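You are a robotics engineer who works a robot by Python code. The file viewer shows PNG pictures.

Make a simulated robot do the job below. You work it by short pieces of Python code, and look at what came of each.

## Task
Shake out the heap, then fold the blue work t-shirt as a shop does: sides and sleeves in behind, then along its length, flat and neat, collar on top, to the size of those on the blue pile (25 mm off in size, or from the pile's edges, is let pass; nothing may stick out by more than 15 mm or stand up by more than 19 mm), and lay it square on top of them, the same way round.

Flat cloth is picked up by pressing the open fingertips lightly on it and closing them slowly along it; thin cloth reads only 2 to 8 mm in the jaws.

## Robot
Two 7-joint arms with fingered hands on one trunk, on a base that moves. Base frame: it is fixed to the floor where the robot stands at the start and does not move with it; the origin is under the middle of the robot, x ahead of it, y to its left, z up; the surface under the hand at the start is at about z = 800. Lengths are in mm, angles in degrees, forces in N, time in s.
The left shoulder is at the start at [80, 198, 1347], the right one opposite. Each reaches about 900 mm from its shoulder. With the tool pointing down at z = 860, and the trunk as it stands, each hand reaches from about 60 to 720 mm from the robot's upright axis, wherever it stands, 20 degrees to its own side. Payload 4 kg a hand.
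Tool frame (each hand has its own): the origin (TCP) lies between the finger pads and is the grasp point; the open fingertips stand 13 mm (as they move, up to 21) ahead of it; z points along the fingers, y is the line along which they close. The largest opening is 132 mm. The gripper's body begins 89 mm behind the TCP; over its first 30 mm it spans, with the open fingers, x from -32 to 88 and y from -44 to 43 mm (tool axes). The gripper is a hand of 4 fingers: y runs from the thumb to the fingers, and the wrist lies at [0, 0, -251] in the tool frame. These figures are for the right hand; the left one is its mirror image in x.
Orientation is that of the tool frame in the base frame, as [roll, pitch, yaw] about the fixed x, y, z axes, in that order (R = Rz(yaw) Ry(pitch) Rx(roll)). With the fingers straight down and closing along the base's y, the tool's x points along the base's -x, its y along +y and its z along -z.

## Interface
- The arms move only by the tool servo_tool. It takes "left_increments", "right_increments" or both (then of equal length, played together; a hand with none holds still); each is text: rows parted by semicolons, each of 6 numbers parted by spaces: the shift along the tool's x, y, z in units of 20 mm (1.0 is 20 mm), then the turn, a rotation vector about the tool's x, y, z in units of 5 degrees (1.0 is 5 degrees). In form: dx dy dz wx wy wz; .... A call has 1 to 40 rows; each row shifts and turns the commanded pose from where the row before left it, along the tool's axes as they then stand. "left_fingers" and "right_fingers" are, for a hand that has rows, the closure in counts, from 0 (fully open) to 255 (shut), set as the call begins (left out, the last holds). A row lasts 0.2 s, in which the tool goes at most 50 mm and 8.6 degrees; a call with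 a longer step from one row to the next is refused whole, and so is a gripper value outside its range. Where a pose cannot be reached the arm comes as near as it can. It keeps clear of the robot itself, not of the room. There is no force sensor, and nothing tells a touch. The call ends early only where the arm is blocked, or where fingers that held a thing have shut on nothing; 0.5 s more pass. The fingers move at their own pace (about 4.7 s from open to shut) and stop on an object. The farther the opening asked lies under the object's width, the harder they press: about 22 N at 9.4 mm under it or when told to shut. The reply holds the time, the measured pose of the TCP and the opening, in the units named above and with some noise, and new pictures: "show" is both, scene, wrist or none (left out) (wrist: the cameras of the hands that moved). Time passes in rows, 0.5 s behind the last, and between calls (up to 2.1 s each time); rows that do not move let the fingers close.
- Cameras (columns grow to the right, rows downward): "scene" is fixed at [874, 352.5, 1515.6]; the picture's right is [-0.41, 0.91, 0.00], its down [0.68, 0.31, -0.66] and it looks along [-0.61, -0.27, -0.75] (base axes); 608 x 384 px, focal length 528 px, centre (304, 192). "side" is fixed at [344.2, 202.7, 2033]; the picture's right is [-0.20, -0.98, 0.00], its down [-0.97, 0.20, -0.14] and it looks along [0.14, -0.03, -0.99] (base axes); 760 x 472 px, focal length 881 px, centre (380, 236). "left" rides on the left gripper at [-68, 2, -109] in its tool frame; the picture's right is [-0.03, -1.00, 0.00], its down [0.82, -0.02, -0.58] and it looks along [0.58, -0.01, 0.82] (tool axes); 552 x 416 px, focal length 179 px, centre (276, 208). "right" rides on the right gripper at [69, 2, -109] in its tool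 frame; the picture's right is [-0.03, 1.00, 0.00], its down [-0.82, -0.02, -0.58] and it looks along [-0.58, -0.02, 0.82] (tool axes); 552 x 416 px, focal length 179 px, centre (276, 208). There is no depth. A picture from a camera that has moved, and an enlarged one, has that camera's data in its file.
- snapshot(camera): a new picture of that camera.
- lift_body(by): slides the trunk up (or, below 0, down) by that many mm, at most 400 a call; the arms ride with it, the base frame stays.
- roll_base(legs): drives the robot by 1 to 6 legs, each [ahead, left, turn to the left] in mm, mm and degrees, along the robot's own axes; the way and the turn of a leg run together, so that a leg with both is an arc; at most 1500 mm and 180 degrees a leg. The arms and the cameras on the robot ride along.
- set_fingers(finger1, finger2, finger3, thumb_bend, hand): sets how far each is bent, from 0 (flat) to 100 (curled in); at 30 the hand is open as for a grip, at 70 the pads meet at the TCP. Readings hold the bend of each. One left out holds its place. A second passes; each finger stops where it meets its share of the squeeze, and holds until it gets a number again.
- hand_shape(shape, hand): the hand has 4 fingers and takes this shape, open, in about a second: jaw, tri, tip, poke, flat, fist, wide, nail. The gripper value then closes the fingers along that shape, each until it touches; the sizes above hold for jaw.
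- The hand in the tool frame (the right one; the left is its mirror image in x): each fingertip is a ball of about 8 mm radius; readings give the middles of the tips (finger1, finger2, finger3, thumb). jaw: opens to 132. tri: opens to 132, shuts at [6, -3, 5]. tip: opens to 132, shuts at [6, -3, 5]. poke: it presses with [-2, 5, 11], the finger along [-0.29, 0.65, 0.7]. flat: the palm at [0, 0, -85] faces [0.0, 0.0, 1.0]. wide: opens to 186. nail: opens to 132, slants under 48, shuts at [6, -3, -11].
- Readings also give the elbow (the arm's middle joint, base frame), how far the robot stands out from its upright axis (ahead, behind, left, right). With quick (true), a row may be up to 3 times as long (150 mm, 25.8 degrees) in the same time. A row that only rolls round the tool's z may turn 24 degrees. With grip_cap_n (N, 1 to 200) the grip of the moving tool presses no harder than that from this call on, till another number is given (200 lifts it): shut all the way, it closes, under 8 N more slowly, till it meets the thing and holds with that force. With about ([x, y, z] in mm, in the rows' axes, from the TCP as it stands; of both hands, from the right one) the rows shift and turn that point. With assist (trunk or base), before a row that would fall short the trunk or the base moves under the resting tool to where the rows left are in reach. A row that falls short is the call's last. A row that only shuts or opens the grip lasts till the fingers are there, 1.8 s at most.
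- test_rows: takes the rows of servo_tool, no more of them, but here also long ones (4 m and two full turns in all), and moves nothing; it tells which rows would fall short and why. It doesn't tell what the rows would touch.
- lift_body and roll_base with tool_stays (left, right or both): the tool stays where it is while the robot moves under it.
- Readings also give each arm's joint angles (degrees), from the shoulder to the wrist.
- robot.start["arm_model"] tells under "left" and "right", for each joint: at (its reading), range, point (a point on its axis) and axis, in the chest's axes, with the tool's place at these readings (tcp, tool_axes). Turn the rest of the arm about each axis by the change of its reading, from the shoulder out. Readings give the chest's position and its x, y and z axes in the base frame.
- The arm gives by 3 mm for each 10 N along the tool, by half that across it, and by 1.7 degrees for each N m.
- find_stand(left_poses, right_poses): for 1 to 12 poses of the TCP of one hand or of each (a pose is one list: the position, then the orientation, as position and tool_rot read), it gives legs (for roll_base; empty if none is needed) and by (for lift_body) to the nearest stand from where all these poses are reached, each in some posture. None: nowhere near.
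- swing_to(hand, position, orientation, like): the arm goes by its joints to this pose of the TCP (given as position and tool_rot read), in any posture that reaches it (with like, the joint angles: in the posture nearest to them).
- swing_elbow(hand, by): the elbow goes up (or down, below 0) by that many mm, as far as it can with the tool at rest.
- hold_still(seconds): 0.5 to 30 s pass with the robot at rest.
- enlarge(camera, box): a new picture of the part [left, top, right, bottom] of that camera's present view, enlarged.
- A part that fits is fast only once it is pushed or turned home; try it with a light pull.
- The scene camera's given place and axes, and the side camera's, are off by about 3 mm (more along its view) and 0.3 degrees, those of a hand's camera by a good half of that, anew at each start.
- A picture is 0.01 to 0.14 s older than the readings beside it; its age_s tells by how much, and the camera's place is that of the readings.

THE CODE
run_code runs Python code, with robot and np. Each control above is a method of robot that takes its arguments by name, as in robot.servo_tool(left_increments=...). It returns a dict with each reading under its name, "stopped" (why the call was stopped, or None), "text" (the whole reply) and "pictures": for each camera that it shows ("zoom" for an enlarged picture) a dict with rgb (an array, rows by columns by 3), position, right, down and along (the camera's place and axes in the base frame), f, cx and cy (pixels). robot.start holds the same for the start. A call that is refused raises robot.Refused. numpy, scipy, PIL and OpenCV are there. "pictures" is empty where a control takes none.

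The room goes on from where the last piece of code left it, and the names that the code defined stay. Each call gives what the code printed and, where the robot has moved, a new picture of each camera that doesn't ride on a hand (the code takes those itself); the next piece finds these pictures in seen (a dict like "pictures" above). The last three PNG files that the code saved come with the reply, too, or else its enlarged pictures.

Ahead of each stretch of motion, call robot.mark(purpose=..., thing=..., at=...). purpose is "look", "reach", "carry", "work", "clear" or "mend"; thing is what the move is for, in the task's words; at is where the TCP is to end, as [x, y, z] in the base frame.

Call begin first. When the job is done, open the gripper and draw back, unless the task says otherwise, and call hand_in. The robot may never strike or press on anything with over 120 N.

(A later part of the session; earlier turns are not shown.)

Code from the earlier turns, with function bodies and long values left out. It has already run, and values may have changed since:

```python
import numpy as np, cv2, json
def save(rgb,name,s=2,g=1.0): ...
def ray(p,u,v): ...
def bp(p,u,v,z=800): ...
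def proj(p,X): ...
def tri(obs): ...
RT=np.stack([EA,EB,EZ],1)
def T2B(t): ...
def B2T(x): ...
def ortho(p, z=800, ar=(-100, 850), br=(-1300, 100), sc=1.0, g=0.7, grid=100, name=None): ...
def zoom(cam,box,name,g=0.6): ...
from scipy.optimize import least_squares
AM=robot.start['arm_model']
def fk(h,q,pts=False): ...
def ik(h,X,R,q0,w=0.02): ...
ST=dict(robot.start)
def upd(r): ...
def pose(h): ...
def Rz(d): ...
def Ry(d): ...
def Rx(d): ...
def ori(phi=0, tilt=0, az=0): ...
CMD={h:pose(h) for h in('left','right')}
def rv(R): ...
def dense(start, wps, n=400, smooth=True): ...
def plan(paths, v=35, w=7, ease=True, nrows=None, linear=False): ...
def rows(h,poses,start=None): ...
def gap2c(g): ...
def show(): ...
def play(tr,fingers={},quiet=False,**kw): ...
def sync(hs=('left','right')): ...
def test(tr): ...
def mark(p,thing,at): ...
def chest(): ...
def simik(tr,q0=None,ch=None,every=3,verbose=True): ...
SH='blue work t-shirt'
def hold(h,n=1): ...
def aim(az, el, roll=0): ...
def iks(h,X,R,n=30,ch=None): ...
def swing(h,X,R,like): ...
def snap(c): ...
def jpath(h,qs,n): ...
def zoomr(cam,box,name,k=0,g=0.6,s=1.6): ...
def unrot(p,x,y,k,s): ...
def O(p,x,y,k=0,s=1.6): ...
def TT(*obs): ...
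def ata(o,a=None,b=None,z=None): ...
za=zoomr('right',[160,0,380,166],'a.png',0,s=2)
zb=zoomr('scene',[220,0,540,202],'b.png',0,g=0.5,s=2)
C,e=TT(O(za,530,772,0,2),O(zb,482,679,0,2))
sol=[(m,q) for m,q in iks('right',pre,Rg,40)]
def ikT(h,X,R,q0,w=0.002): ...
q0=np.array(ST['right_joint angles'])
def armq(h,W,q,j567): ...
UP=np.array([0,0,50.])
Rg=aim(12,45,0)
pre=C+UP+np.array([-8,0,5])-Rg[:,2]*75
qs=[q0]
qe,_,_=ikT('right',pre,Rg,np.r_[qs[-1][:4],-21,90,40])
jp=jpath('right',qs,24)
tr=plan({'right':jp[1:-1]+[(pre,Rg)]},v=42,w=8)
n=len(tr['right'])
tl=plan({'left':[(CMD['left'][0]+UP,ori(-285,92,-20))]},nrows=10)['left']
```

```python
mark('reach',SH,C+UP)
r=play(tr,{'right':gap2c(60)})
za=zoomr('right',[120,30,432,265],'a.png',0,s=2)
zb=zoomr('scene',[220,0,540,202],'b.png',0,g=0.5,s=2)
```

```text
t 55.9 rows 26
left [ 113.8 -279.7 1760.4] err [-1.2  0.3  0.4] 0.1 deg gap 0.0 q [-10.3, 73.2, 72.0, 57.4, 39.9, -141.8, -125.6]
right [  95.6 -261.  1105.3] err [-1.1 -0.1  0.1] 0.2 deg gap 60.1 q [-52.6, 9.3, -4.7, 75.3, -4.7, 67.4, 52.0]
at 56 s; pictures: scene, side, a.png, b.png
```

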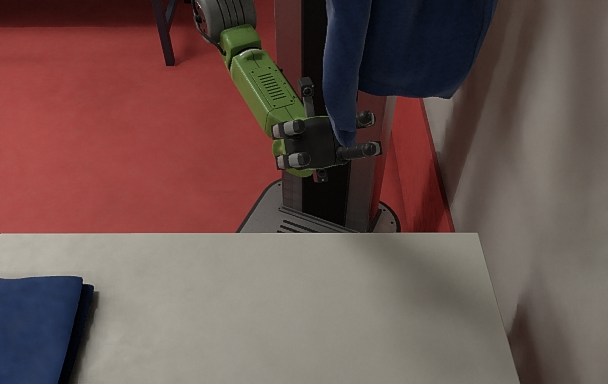

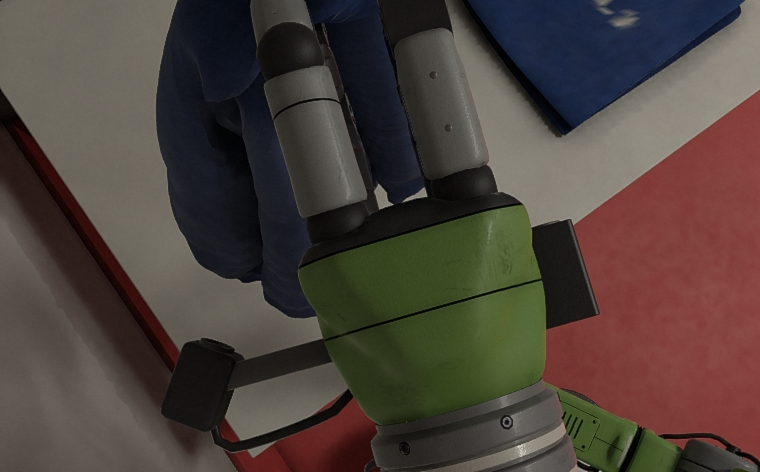

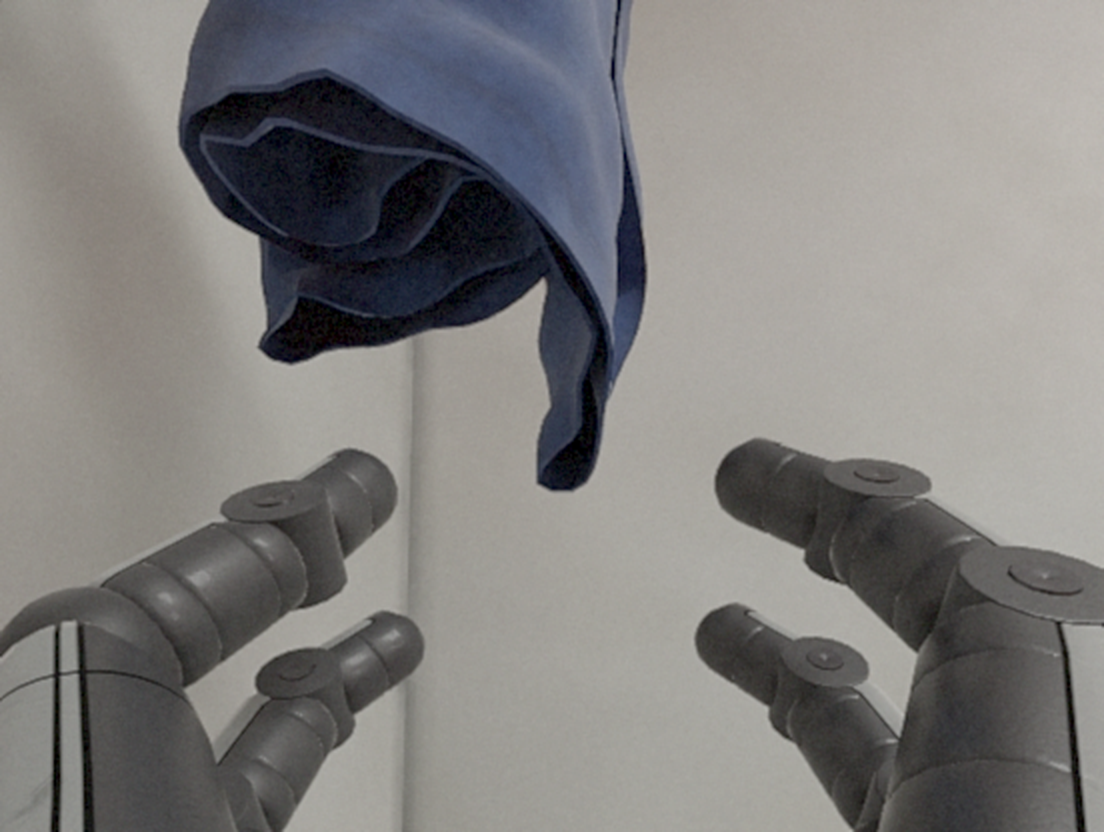

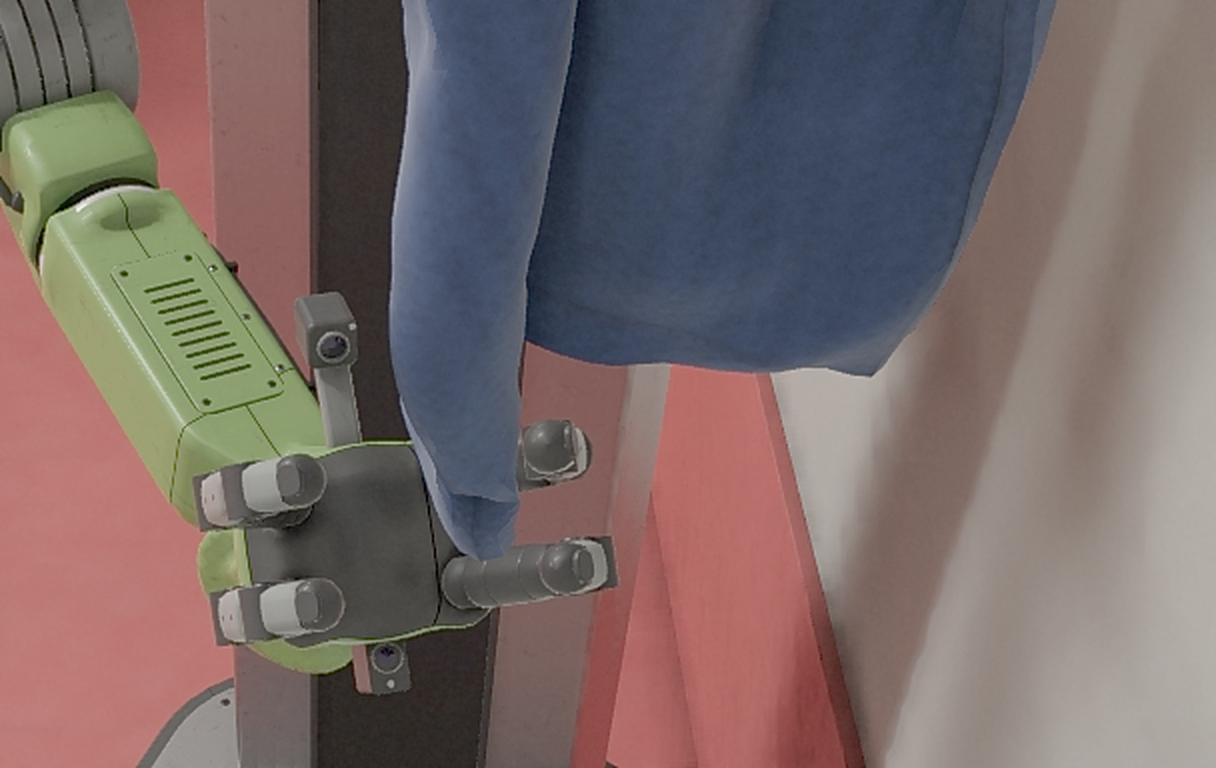

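```python
C,e=TT(O(za,562,490,0,2),O(zb,485,558,0,2));print('corner',C,e)
print('other',TT(O(za,285,362,0,2),O(zb,872,375,0,2)))
Rg=aim(10,56,0);G=C+np.array([-25,-4,27.])
tr=plan({'right':[(G,Rg)]},v=20,w=4)
r=test(tr)
if 'short' not in r['text']:
    mark('reach',SH,G);r=play(tr)
    za=zoomr('right',[120,60,432,295],'a.png',0,s=2)
    zb=zoomr('scene',[260,40,440,154],'b.png',0,g=0.5,s=2)
```

```text
corner [ 162.2 -251.8 1154.7] [[2.6, 1.5], [3.0, -2.1]]
other (array([ 145.7, -159.1, 1202.9]), [[1.1, 3.2], [0.4, -4.0]])
every row is in reach
right fingertips at the last pose, as now bent (base frame): [[496.0, 184.0, 1196.0], [521.0, 200.0, 1176.0], [478.0, 263.0, 1176.0], [454.0, 247.0, 1196.0]]
t 57.8 rows 7
left [ 113.7 -279.4 1760.5] err [-1.3  0.6  0.5] 0.1 deg gap 0.0 q [-10.3, 73.2, 72.1, 57.4, 39.9, -141.9, -125.6]
right [ 136.4 -256.1 1181.8] err [-0.8 -0.3  0.1] 0.2 deg gap 60.1 q [-49.8, 20.8, -3.4, 67.1, -11.0, 74.0, 51.8]
at 58 s; pictures: scene, side, a.png, b.png
```

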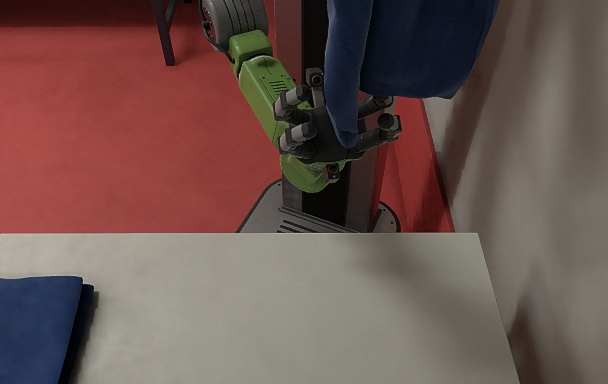

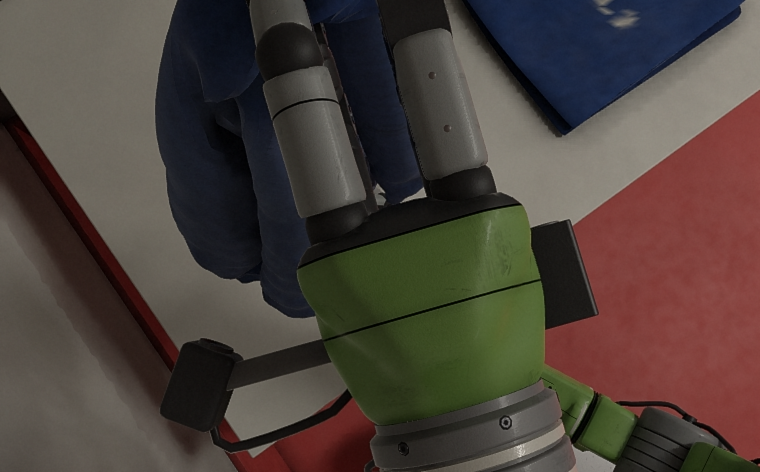

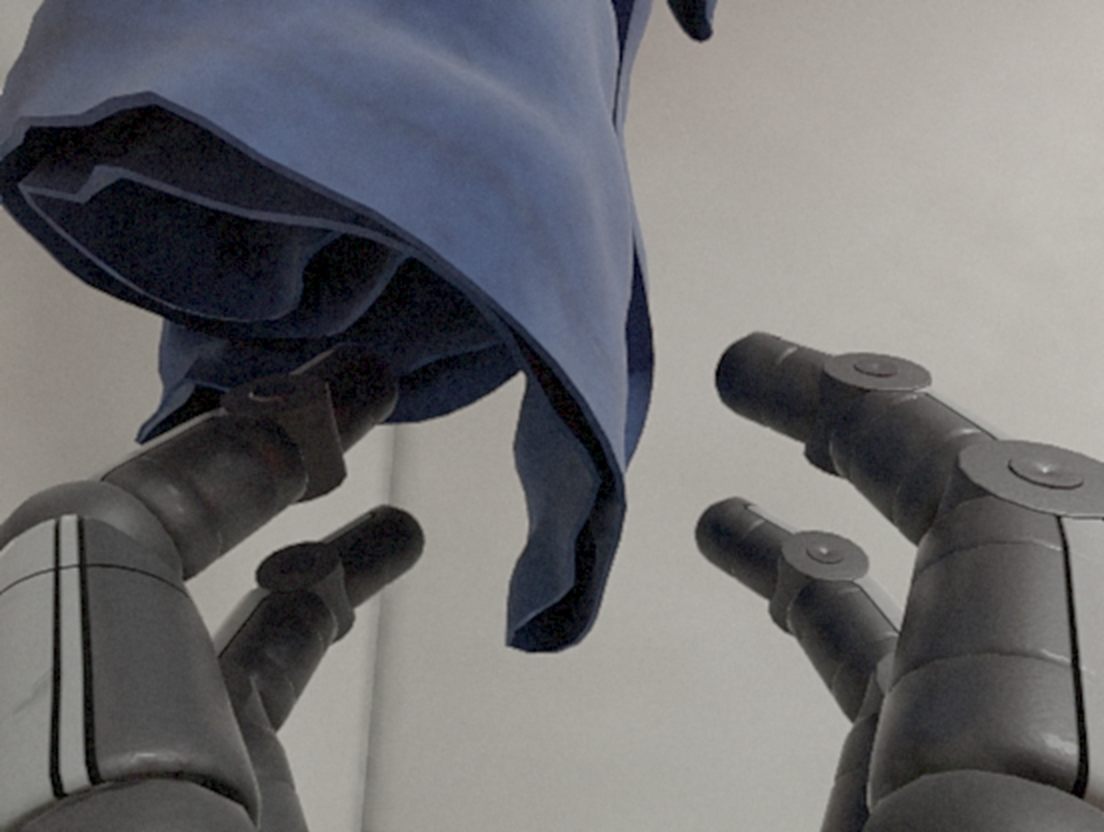

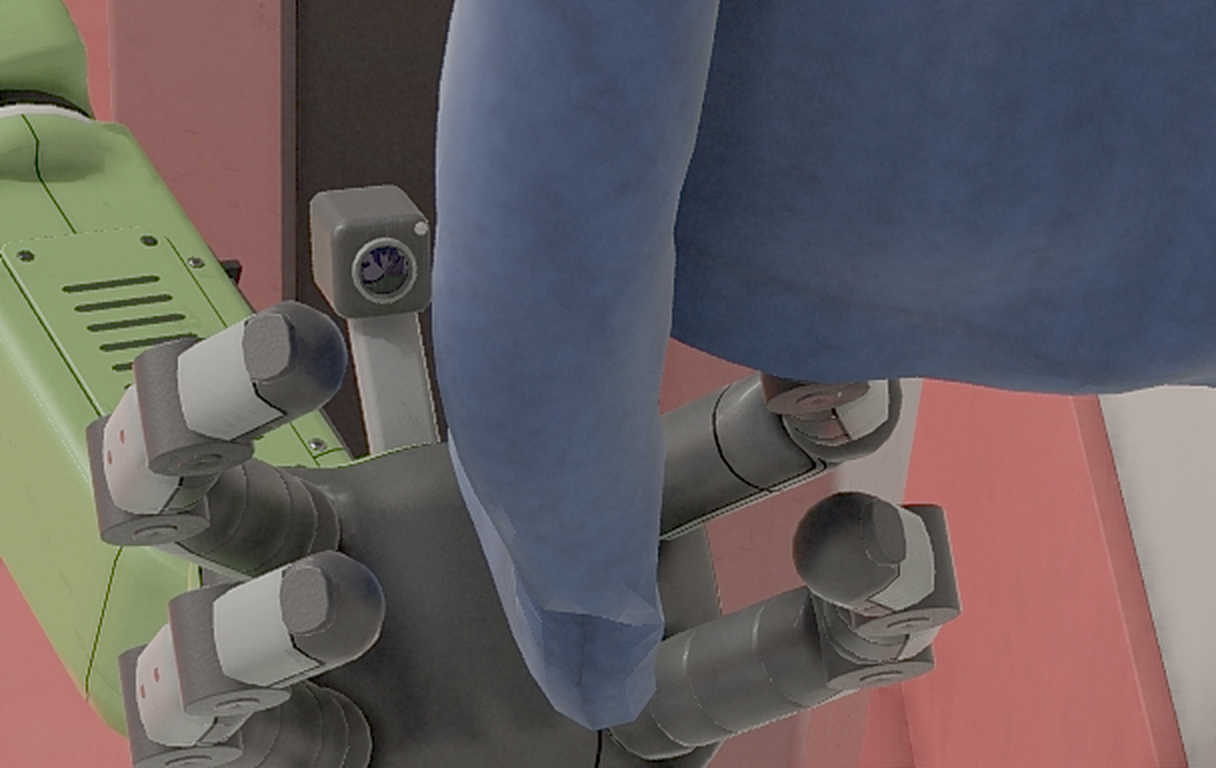

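```python
def tips(h):
    X,R=pose(h);return X+np.array(ST[h+'_fingertips'])@R.T
print(tips('right'))
print('corner',TT(O(za,545,652,0,2),O(zb,605,728,0,2)))
for sp in [(675,340),(770,378)]:
    for rp in [(525,370),(490,398),(440,420),(395,420)]:
        print(sp,rp,TT(O(za,*rp,0,2),O(zb,*sp,0,2)))
```

```text
[[ 131.  -295.7 1196.8]
 [ 160.2 -290.1 1176.3]
 [ 146.9 -215.2 1175.4]
 [ 117.5 -219.9 1195.5]]
corner (array([ 163.3, -250.3, 1153.2]), [[2.4, 1.0], [3.6, -1.7]])
(675, 340) (525, 370) (array([ 159.8, -246. , 1224.1]), [[1.5, 5.1], [1.7, -10.3]])
(675, 340) (490, 398) (array([ 137.2, -243.1, 1204.4]), [[0.7, 1.9], [0.8, -3.0]])
(675, 340) (440, 420) (array([ 115.8, -240.4, 1187.6]), [[0.6, 1.5], [0.5, -1.8]])
(675, 340) (395, 420) (array([ 103. , -238.6, 1179.3]), [[2.0, 5.4], [1.2, -5.7]])
(770, 378) (525, 370) (array([ 194. , -238.2, 1246.3]), [[1.9, 6.2], [3.3, -17.0]])
(770, 378) (490, 398) (array([ 168.1, -234. , 1223.3]), [[1.3, 3.3], [1.9, -7.2]])
(770, 378) (440, 420) (array([ 142.8, -229.8, 1203. ]), [[1.4, 3.2], [1.5, -5.5]])
(770, 378) (395, 420) (array([ 127.2, -227.2, 1192.8]), [[2.9, 7.5], [2.4, -10.9]])
at 58 s; pictures: none, as the robot has not moved
```

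```python
G2=G+np.array([2,0,-6.])
tr=plan({'right':[(G2,Rg)]},nrows=3,ease=False);tr['right']+=[tr['right'][-1]]*8
r=play(tr,{'right':255})
print(ST['right_fingertips'])
za=zoomr('right',[120,60,432,295],'a.png',0,s=2)
zb=zoomr('scene',[260,40,440,154],'b.png',0,g=0.5,s=2)
```

```text
t 60.5 rows 11
left [ 113.8 -279.4 1760.4] err [-1.2  0.6  0.4] 0.1 deg gap 0.0 q [-10.3, 73.2, 72.1, 57.4, 39.9, -141.9, -125.6]
right [ 138.  -255.7 1175.9] err [-1.1  0.1  0.2] 0.3 deg gap 0.0 q [-49.8, 21.7, -4.0, 65.4, -11.6, 75.6, 51.5]
[[17.6, 10.4, 7.0], [-18.3, 9.6, 7.9], [-17.8, -9.0, 6.8], [17.7, -6.5, 7.5]]
at 62 s; pictures: scene, side, a.png, b.png
```

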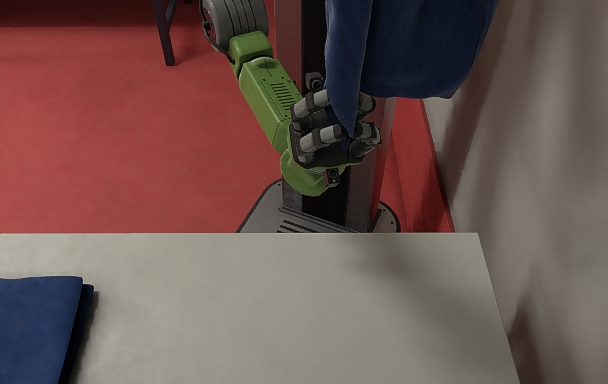

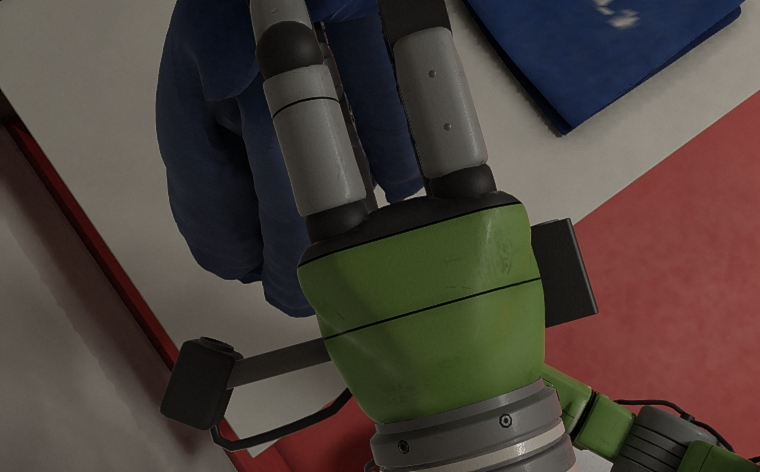

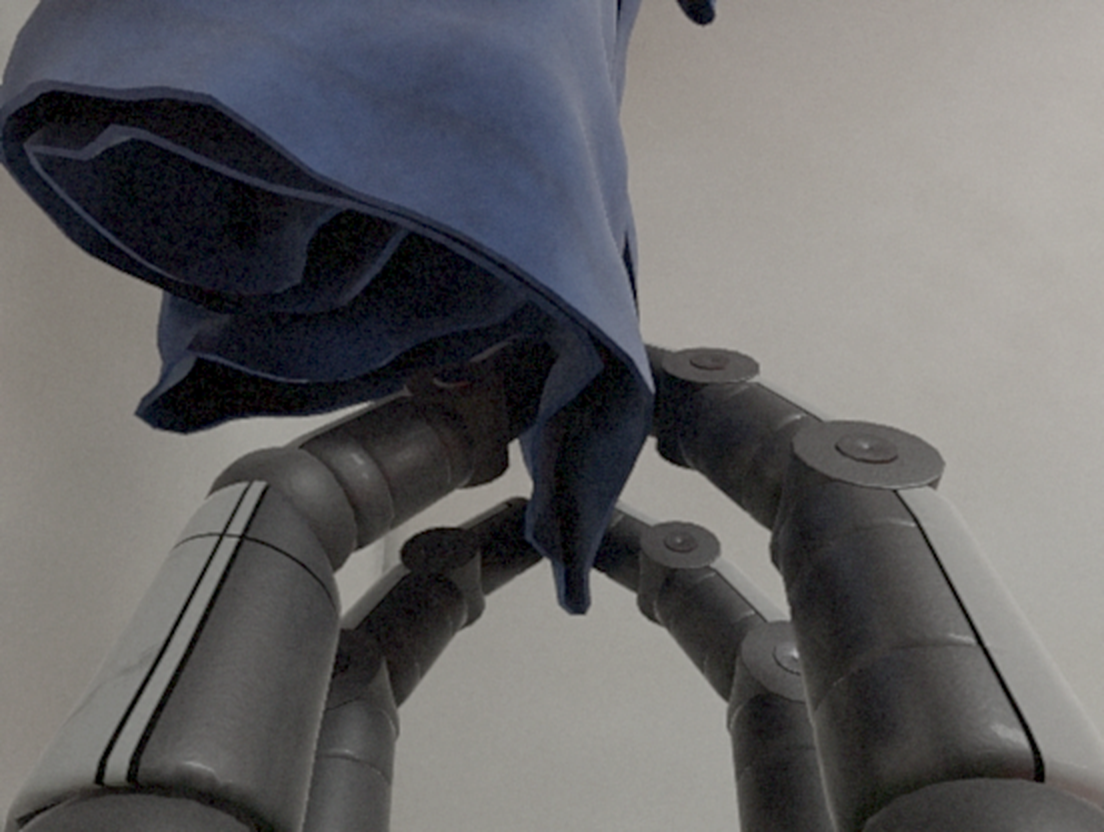

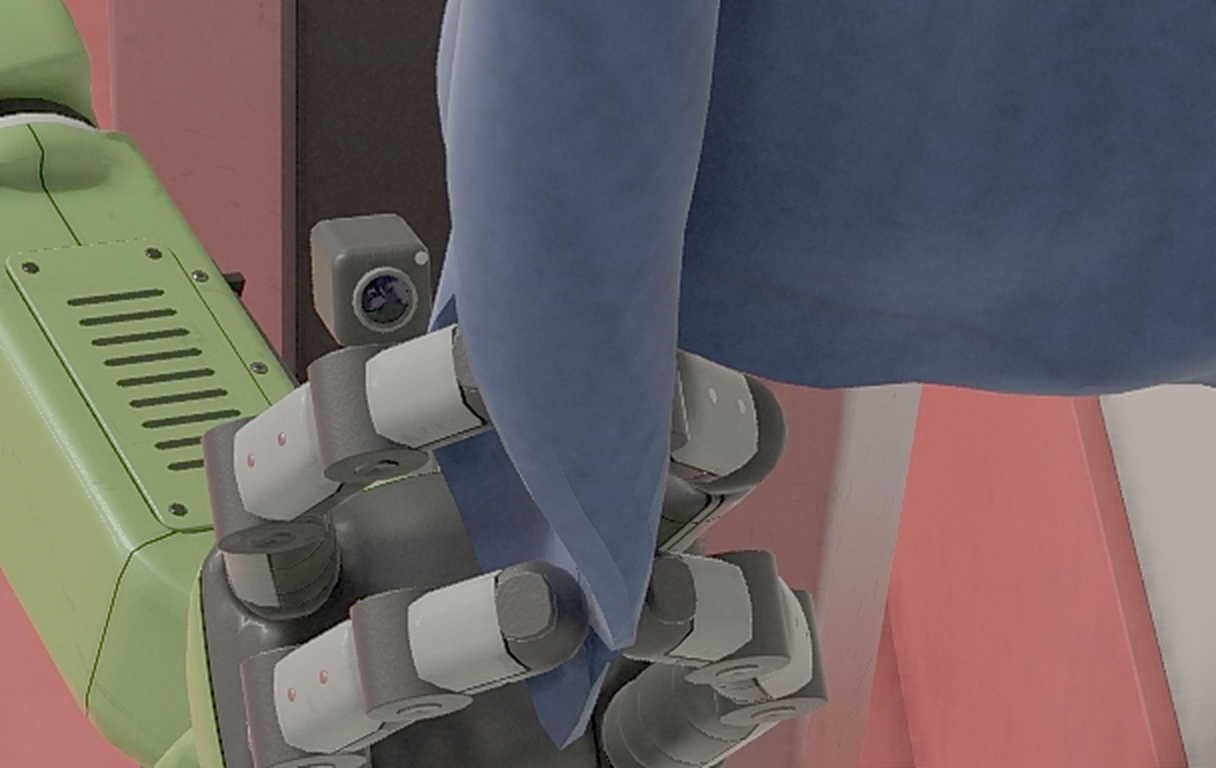

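```python
def match(tr):
    n=max(len(p) for p in tr.values())
    return {h:p+[p[-1]]*(n-len(p)) for h,p in tr.items()}
def both(paths,**kw):
    # separate waypoint lists, stretched to the same number of rows
    n=max(len(plan({h:p},**kw)[h]) for h,p in paths.items())
    return {h:plan({h:p},nrows=n,**kw)[h] for h,p in paths.items()}
q0=np.array(ST['right_joint angles'])
XR=np.array([140,-430,1580.]);RR=aim(15,-8,-90)
qs=[q0,armq('right',[-70,-420,1170],q0,[5,30,10])]
qs.append(armq('right',[-100,-480,1400],qs[-1],[20,-25,-45]))
qe,e,ea=ikT('right',XR,RR,np.r_[qs[-1][:4],40,-80,-90]);qs.append(qe);print(np.array(qs),e,ea)
jp=jpath('right',qs,18)
for x,r in jp[::2]: print(x,'z',r[:,2].round(2),'x',r[:,0].round(2),'wrist',x-251*r[:,2])
XL=np.array([130,-140,1400.]);RL=ori(-200,72,-25)
tr=both({'right':jp[1:-1]+[(XR,RR)],'left':[([122,-200,1620],ori(-250,85,-20)),(XL,RL)]},v=35,w=7.5)
print(len(tr['left']),[round(np.linalg.norm(a[0]-b[0])) for a,b in zip(tr['left'],tr['right'])]);r=test(tr)
```

```text
[[ -49.8   21.7   -4.    65.4  -11.6   75.6   51.5]
 [ -33.2   -0.1   12.2  113.3    5.    30.    10. ]
 [ -23.    20.6   28.7  119.4   20.   -25.   -45. ]
 [ -20.3   40.9   69.2   67.1   58.2 -117.4   38.5]] 0.0001327351505067255 4.0702014389675626e-05
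[ 135.1 -255.5 1177.8] z [0.6 0.1 0.8] x [-0.8 -0.1  0.6] wrist [  -3.3 -280.4  969.9]
[ 103.  -333.6 1247.5] z [0.5 0.  0.9] x [-0.8  0.2  0.5] wrist [ -25.4 -339.9 1031.9]
[  66.2 -391.1 1329.1] z [ 0.5 -0.   0.9] x [-0.8  0.5  0.4] wrist [ -52.7 -387.  1108.1]
[  54.4 -424.3 1388. ] z [ 0.5 -0.   0.9] x [-0.5  0.8  0.3] wrist [ -70. -420. 1170.]
[  61.9 -445.2 1450. ] z [ 0.5 -0.   0.8] x [-0.1  1.   0.1] wrist [ -68.8 -445.  1235.7]
[  53.4 -460.6 1536.1] z [0.5 0.  0.9] x [ 0.3  0.9 -0.2] wrist [ -74.4 -466.9 1320.1]
[  34.4 -460.8 1611.1] z [0.5 0.1 0.8] x [ 0.5  0.8 -0.4] wrist [-100. -480. 1400.]
[  61.3 -446.2 1642.7] z [0.7 0.2 0.7] x [ 0.3  0.8 -0.5] wrist [-113.5 -486.5 1467.1]
[ 123.5 -429.4 1627.1] z [0.9 0.2 0.3] x [-0.1  0.9 -0.5] wrist [-103.4 -492.1 1539.9]
[ 140. -430. 1580.] z [ 1.   0.3 -0.1] x [-0.3  1.  -0. ] wrist [-100.1 -494.3 1614.9]
34 [576, 554, 523, 492, 462, 433, 407, 384, 365, 351, 338, 326, 315, 305, 297, 292, 289, 290, 294, 302, 313, 319, 319, 319, 320, 321, 323, 325, 327, 330, 333, 337, 340, 341]
every row is in reach
left fingertips at the last pose, as now bent (base frame): [[430.0, 310.0, 1383.0], [444.0, 313.0, 1416.0], [440.0, 330.0, 1416.0], [429.0, 327.0, 1379.0]]
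right fingertips at the last pose, as now bent (base frame): [[553.0, 82.0, 1588.0], [576.0, 55.0, 1587.0], [574.0, 53.0, 1571.0], [551.0, 81.0, 1576.0]]
at 64 s; pictures: scene, side
```

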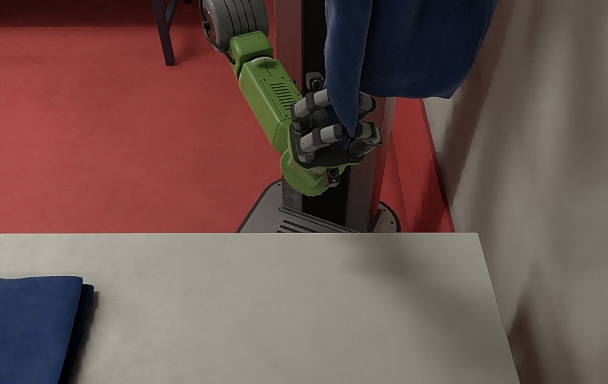

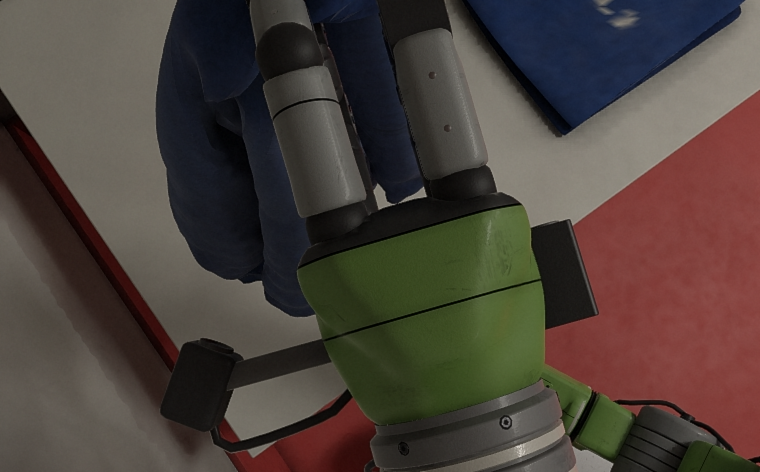

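```python
qs=[q0,armq('right',[-80,-390,1060],q0,[0,18,15])]
qs.append(armq('right',[-110,-470,1280],qs[-1],[22,-58,0]))
qe,e,ea=ikT('right',XR,RR,np.r_[qs[-1][:4],40,-80,0]);qs.append(qe)
jp=jpath('right',qs,18)
for x,r in jp[::2]: print(x,'z',r[:,2].round(2),'x',r[:,0].round(2),'wrist',x-251*r[:,2])
tr=both({'right':jp[1:-1]+[(XR,RR)],'left':[([122,-200,1620],ori(-250,85,-20)),(XL,RL)]},v=35,w=7.5)
dd=[round(np.linalg.norm(a[0]-b[0])) for a,b in zip(tr['left'],tr['right'])];print(len(dd),dd);r=test(tr)
if 'short' not in r['text'] and max(dd)<585 and min(dd)>200:
    mark('carry',SH,XR);r=play(tr)
    save(snap('right')['rgb'],'a.png',2,0.6);save(snap('left')['rgb'],'b.png',2,0.6)
```

```text
[ 135.1 -255.5 1177.8] z [0.6 0.1 0.8] x [-0.8 -0.1  0.6] wrist [  -3.3 -280.4  969.9]
[ 119.6 -284.1 1156.8] z [0.7 0.2 0.7] x [-0.8  0.3  0.6] wrist [ -45.2 -326.8  972.3]
[ 116.4 -313.2 1157.7] z [0.8 0.2 0.6] x [-0.6  0.6  0.5] wrist [ -74.1 -363.3 1002.2]
[ 129.5 -341.5 1189.5] z [0.8 0.2 0.5] x [-0.4  0.8  0.4] wrist [ -80. -390. 1060.]
[ 144.5 -379.3 1245.1] z [0.9 0.2 0.4] x [-0.2  0.9  0.2] wrist [ -79.7 -418.9 1139.4]
[ 143.5 -421.5 1293.8] z [0.9 0.1 0.3] x [-0.1  1.  -0. ] wrist [ -94.  -449.9 1217.9]
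[ 136.7 -445.1 1319. ] z [1.  0.1 0.2] x [-0.1  1.  -0.2] wrist [-110. -470. 1280.]
[ 150.1 -448.  1356. ] z [1.  0.1 0. ] x [-0.1  1.  -0.2] wrist [ -98.6 -481.7 1350.5]
[ 167.3 -442.9 1448.2] z [ 1.   0.2 -0.1] x [-0.2  1.  -0.1] wrist [ -78.3 -491.9 1465.5]
[ 140. -430. 1580.] z [ 1.   0.3 -0.1] x [-0.3  1.  -0. ] wrist [-100.1 -494.3 1614.9]
26 [583, 576, 567, 558, 547, 536, 522, 507, 488, 463, 435, 407, 385, 368, 357, 350, 344, 327, 311, 301, 296, 298, 307, 322, 335, 341]
every row is in reach
left fingertips at the last pose, as now bent (base frame): [[430.0, 310.0, 1383.0], [444.0, 313.0, 1416.0], [440.0, 330.0, 1416.0], [429.0, 327.0, 1379.0]]
right fingertips at the last pose, as now bent (base frame): [[553.0, 82.0, 1588.0], [576.0, 55.0, 1587.0], [574.0, 53.0, 1571.0], [551.0, 81.0, 1575.0]]
t 72.0 rows 26
left [ 127.8 -139.9 1400.8] err [-2.2  0.1  0.8] 0.2 deg gap 0.0 q [50.2, -7.9, 82.4, 108.2, 107.2, -141.6, -27.6]
right [ 137.6 -430.6 1580.1] err [-2.4 -0.6  0.1] 0.3 deg gap 0.0 q [-20.2, 40.4, 69.0, 69.0, 58.8, -119.0, 39.8]
at 73 s; pictures: scene, side, a.png, b.png
```

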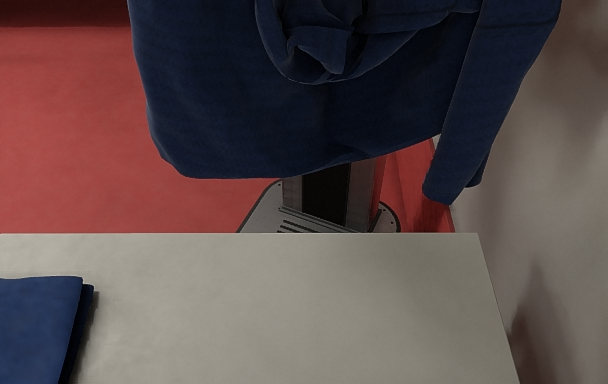

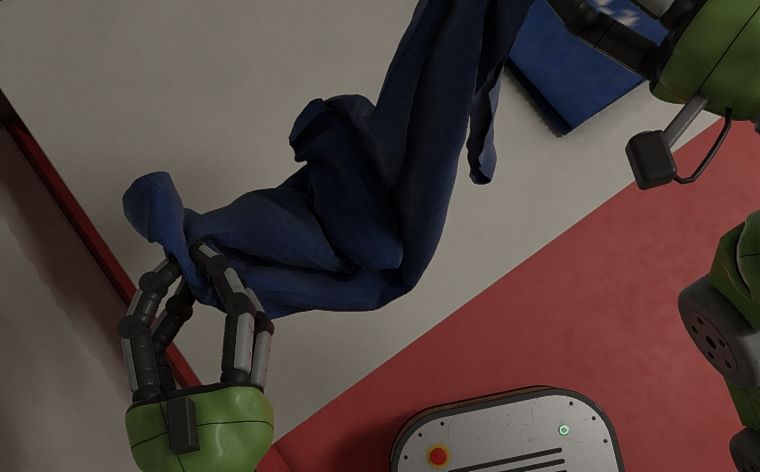

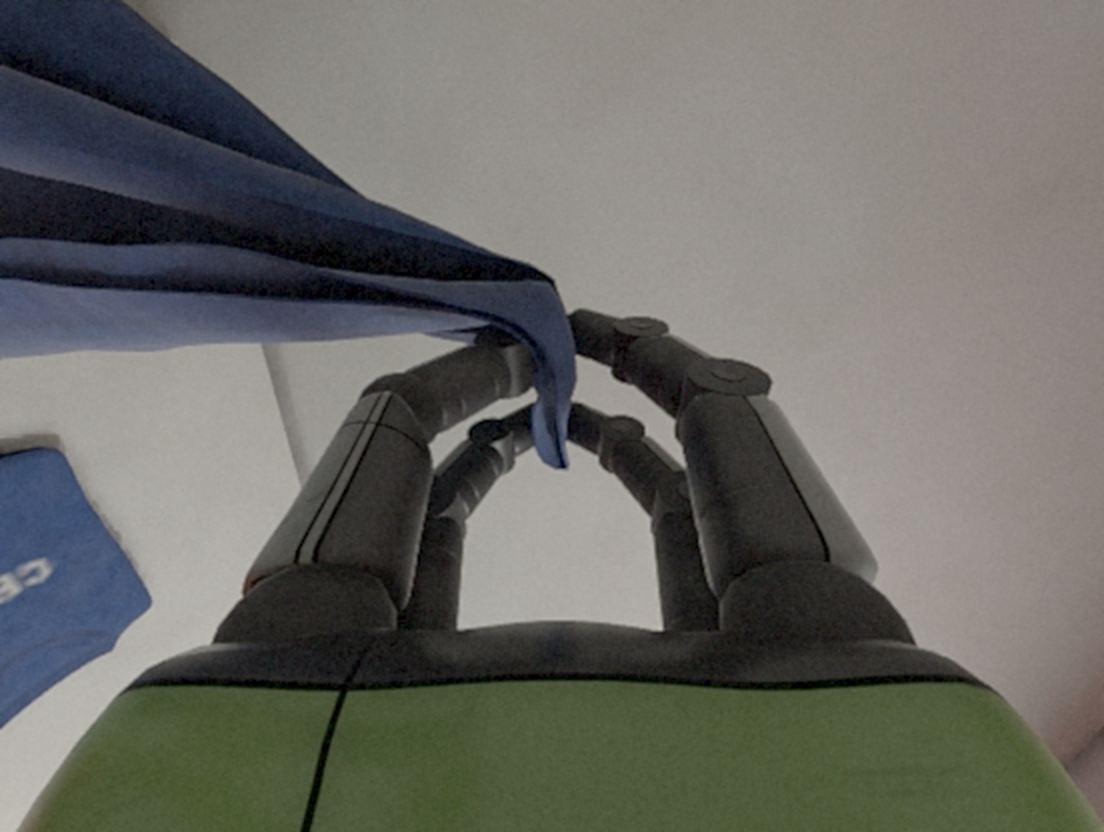

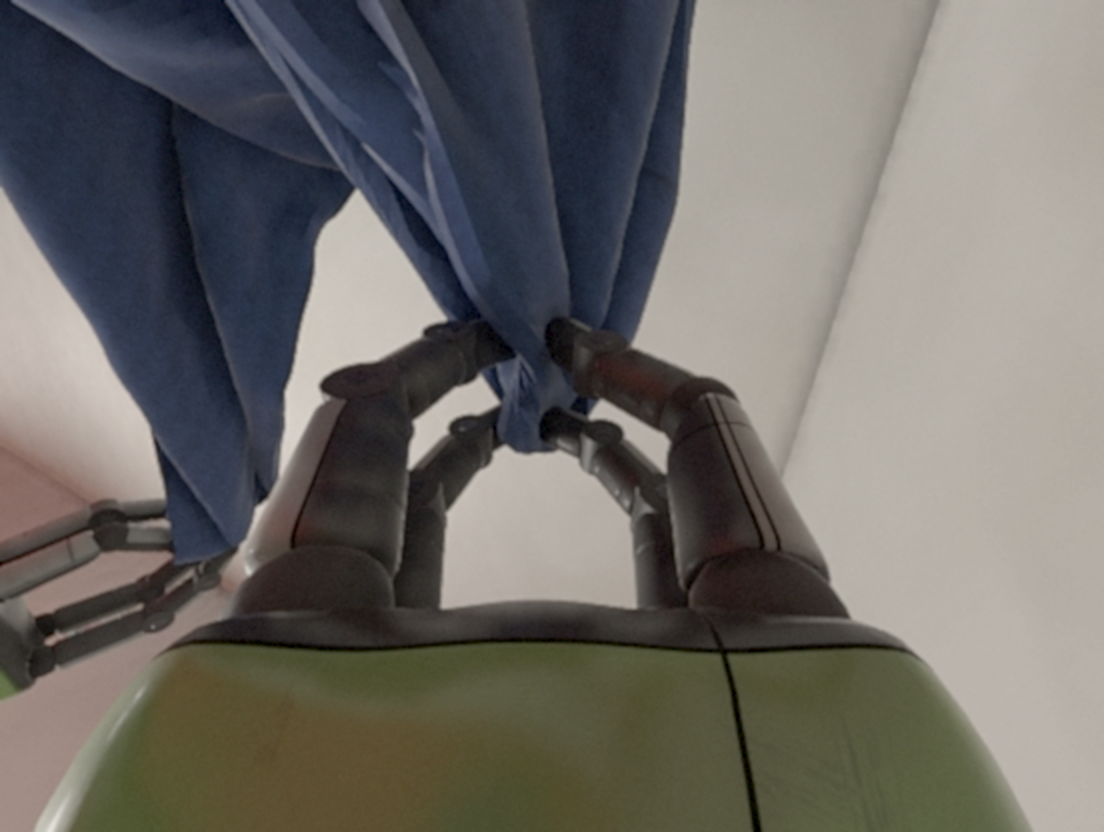

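```python
XR=np.array([140,-380,1680.]);RR=aim(15,-5,-90)
XL=np.array([110,-230,1260.]);RL=ori(-160,60,-30)
tr=both({'right':[(XR,RR)],'left':[(XL,RL)]},v=30,w=7)
r=test(tr)
if 'short' not in r['text']:
    mark('carry',SH,XL);r=play(tr,quiet=True)
    XL2=np.array([20,-150,1250.]);RL2=ori(-130,75,-35)
    tr={'left':hold('left',3)+plan({'left':[(XL2,RL2)]},v=25,w=6)['left']}
    mark('clear',SH,XL2);r=play(tr,{'left':gap2c(70)})
    save(np.rot90(snap('left')['rgb'],-1),'b.png',2,0.6)
    zb=zoomr('scene',[60,0,520,290],'c.png',0,g=0.5,s=2)
```

```text
every row is in reach
left fingertips at the last pose, as now bent (base frame): [[451.0, 212.0, 1257.0], [468.0, 238.0, 1275.0], [458.0, 250.0, 1267.0], [446.0, 224.0, 1245.0]]
right fingertips at the last pose, as now bent (base frame): [[533.0, 128.0, 1689.0], [554.0, 100.0, 1687.0], [554.0, 99.0, 1673.0], [532.0, 126.0, 1676.0]]
t 82.7 rows 12
left [  18.8 -150.4 1249.8] err [-1.2 -0.4 -0.2] 0.2 deg gap 70.9 q [83.1, -54.5, 60.9, 139.3, 132.9, -131.6, 7.5]
right [ 138.  -380.9 1680.1] err [-2.  -0.9  0.1] 0.2 deg gap 0.0 q [-29.6, 62.1, 66.5, 50.2, 47.3, -114.6, 37.8]
at 84 s; pictures: scene, side, b.png, c.png
```

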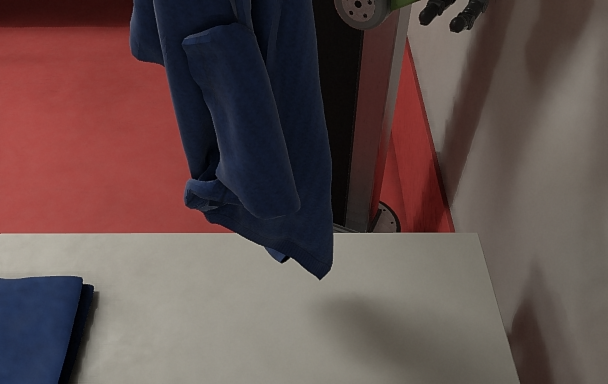

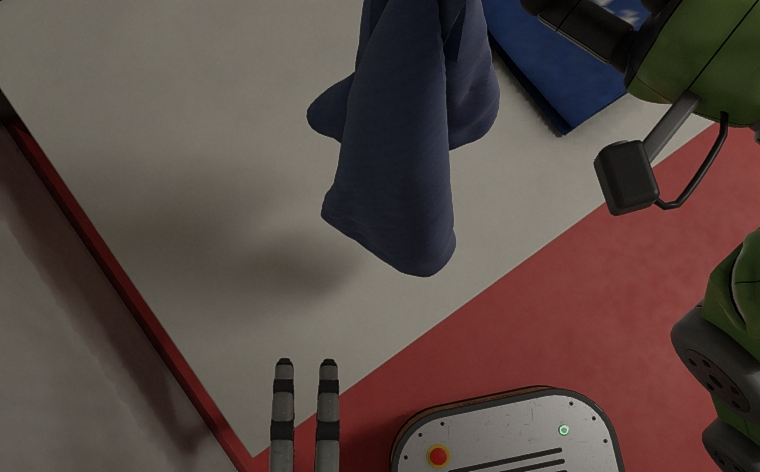

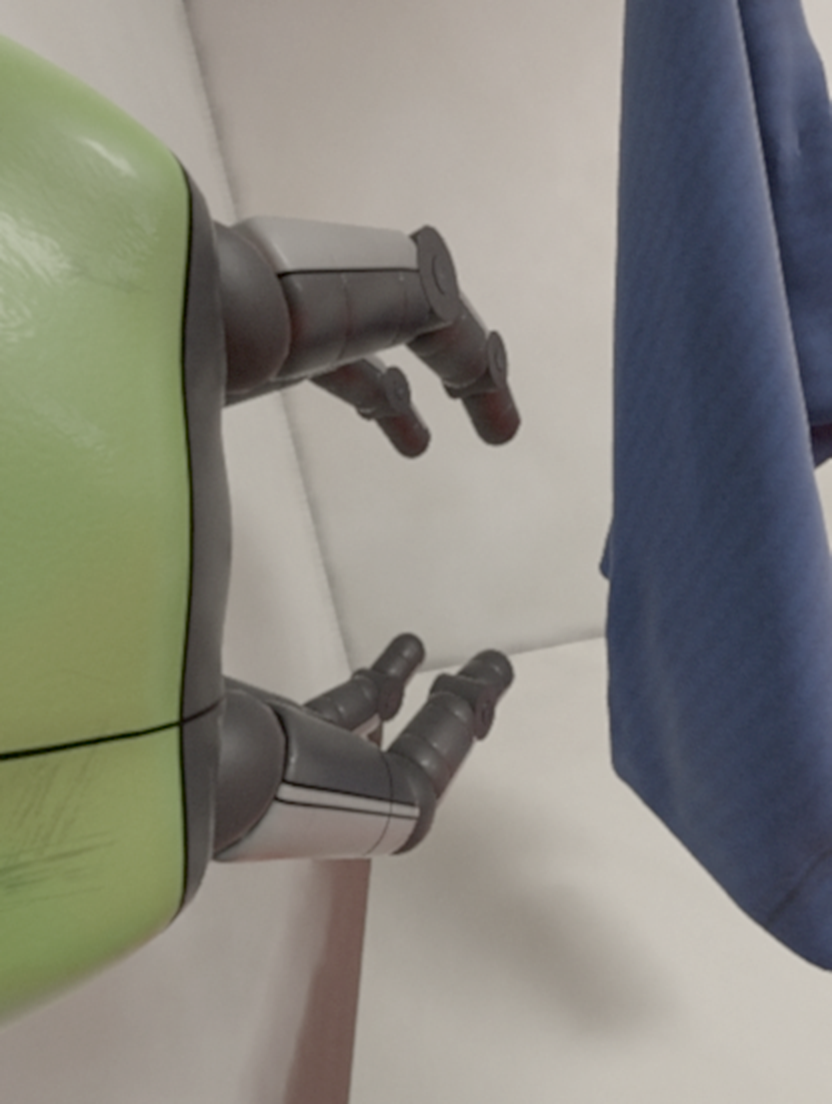

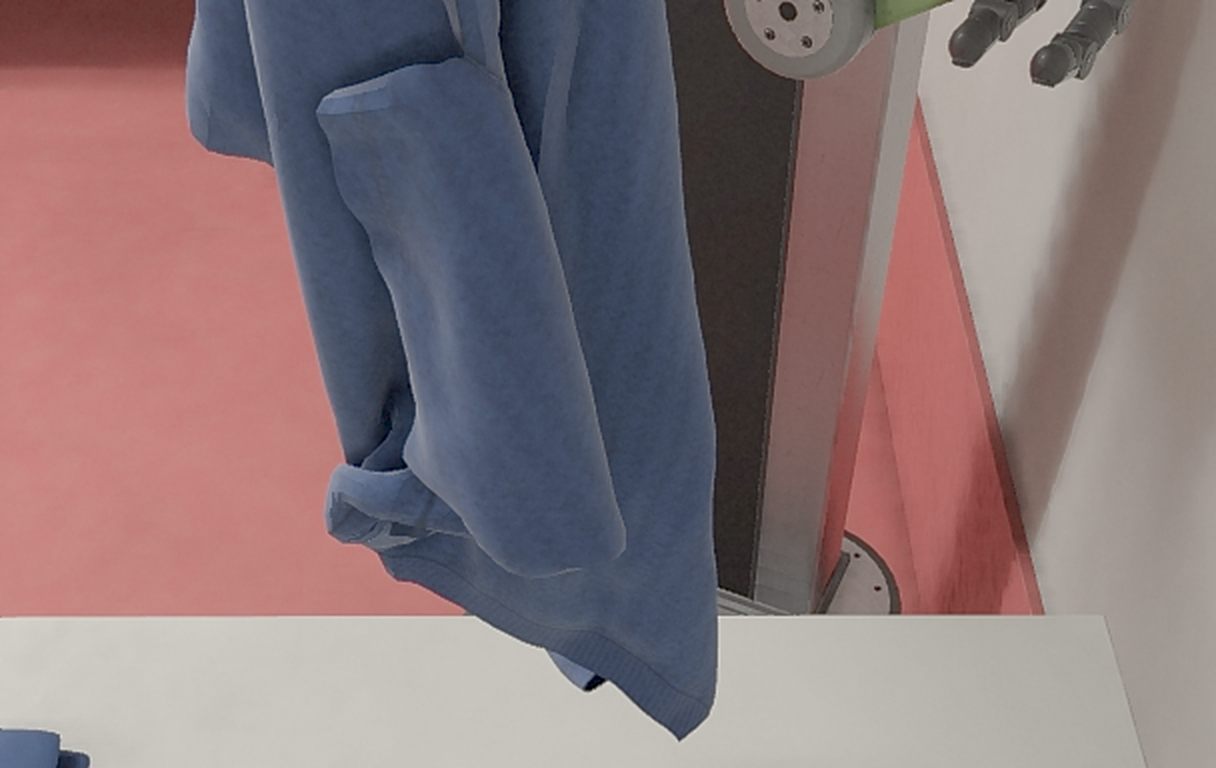

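```python
za=zoomr('scene',[100,0,260,101],'a.png',0,g=0.5,s=2)
zc=zoomr('side',[290,0,650,224],'b.png',0,g=0.5)
zd=zoomr('right',[0,0,330,249],'c.png',1,g=0.6,s=2)
for a in (50,100,150,200): print(ata((snap('scene'),138,58),a=a))
```

```text
[  50.  -479.  1180.2]
[ 100.  -460.5 1214.2]
[ 150.  -442.  1248.1]
[ 200.  -423.4 1282.1]
at 89 s; pictures: a.png, b.png, c.png
```

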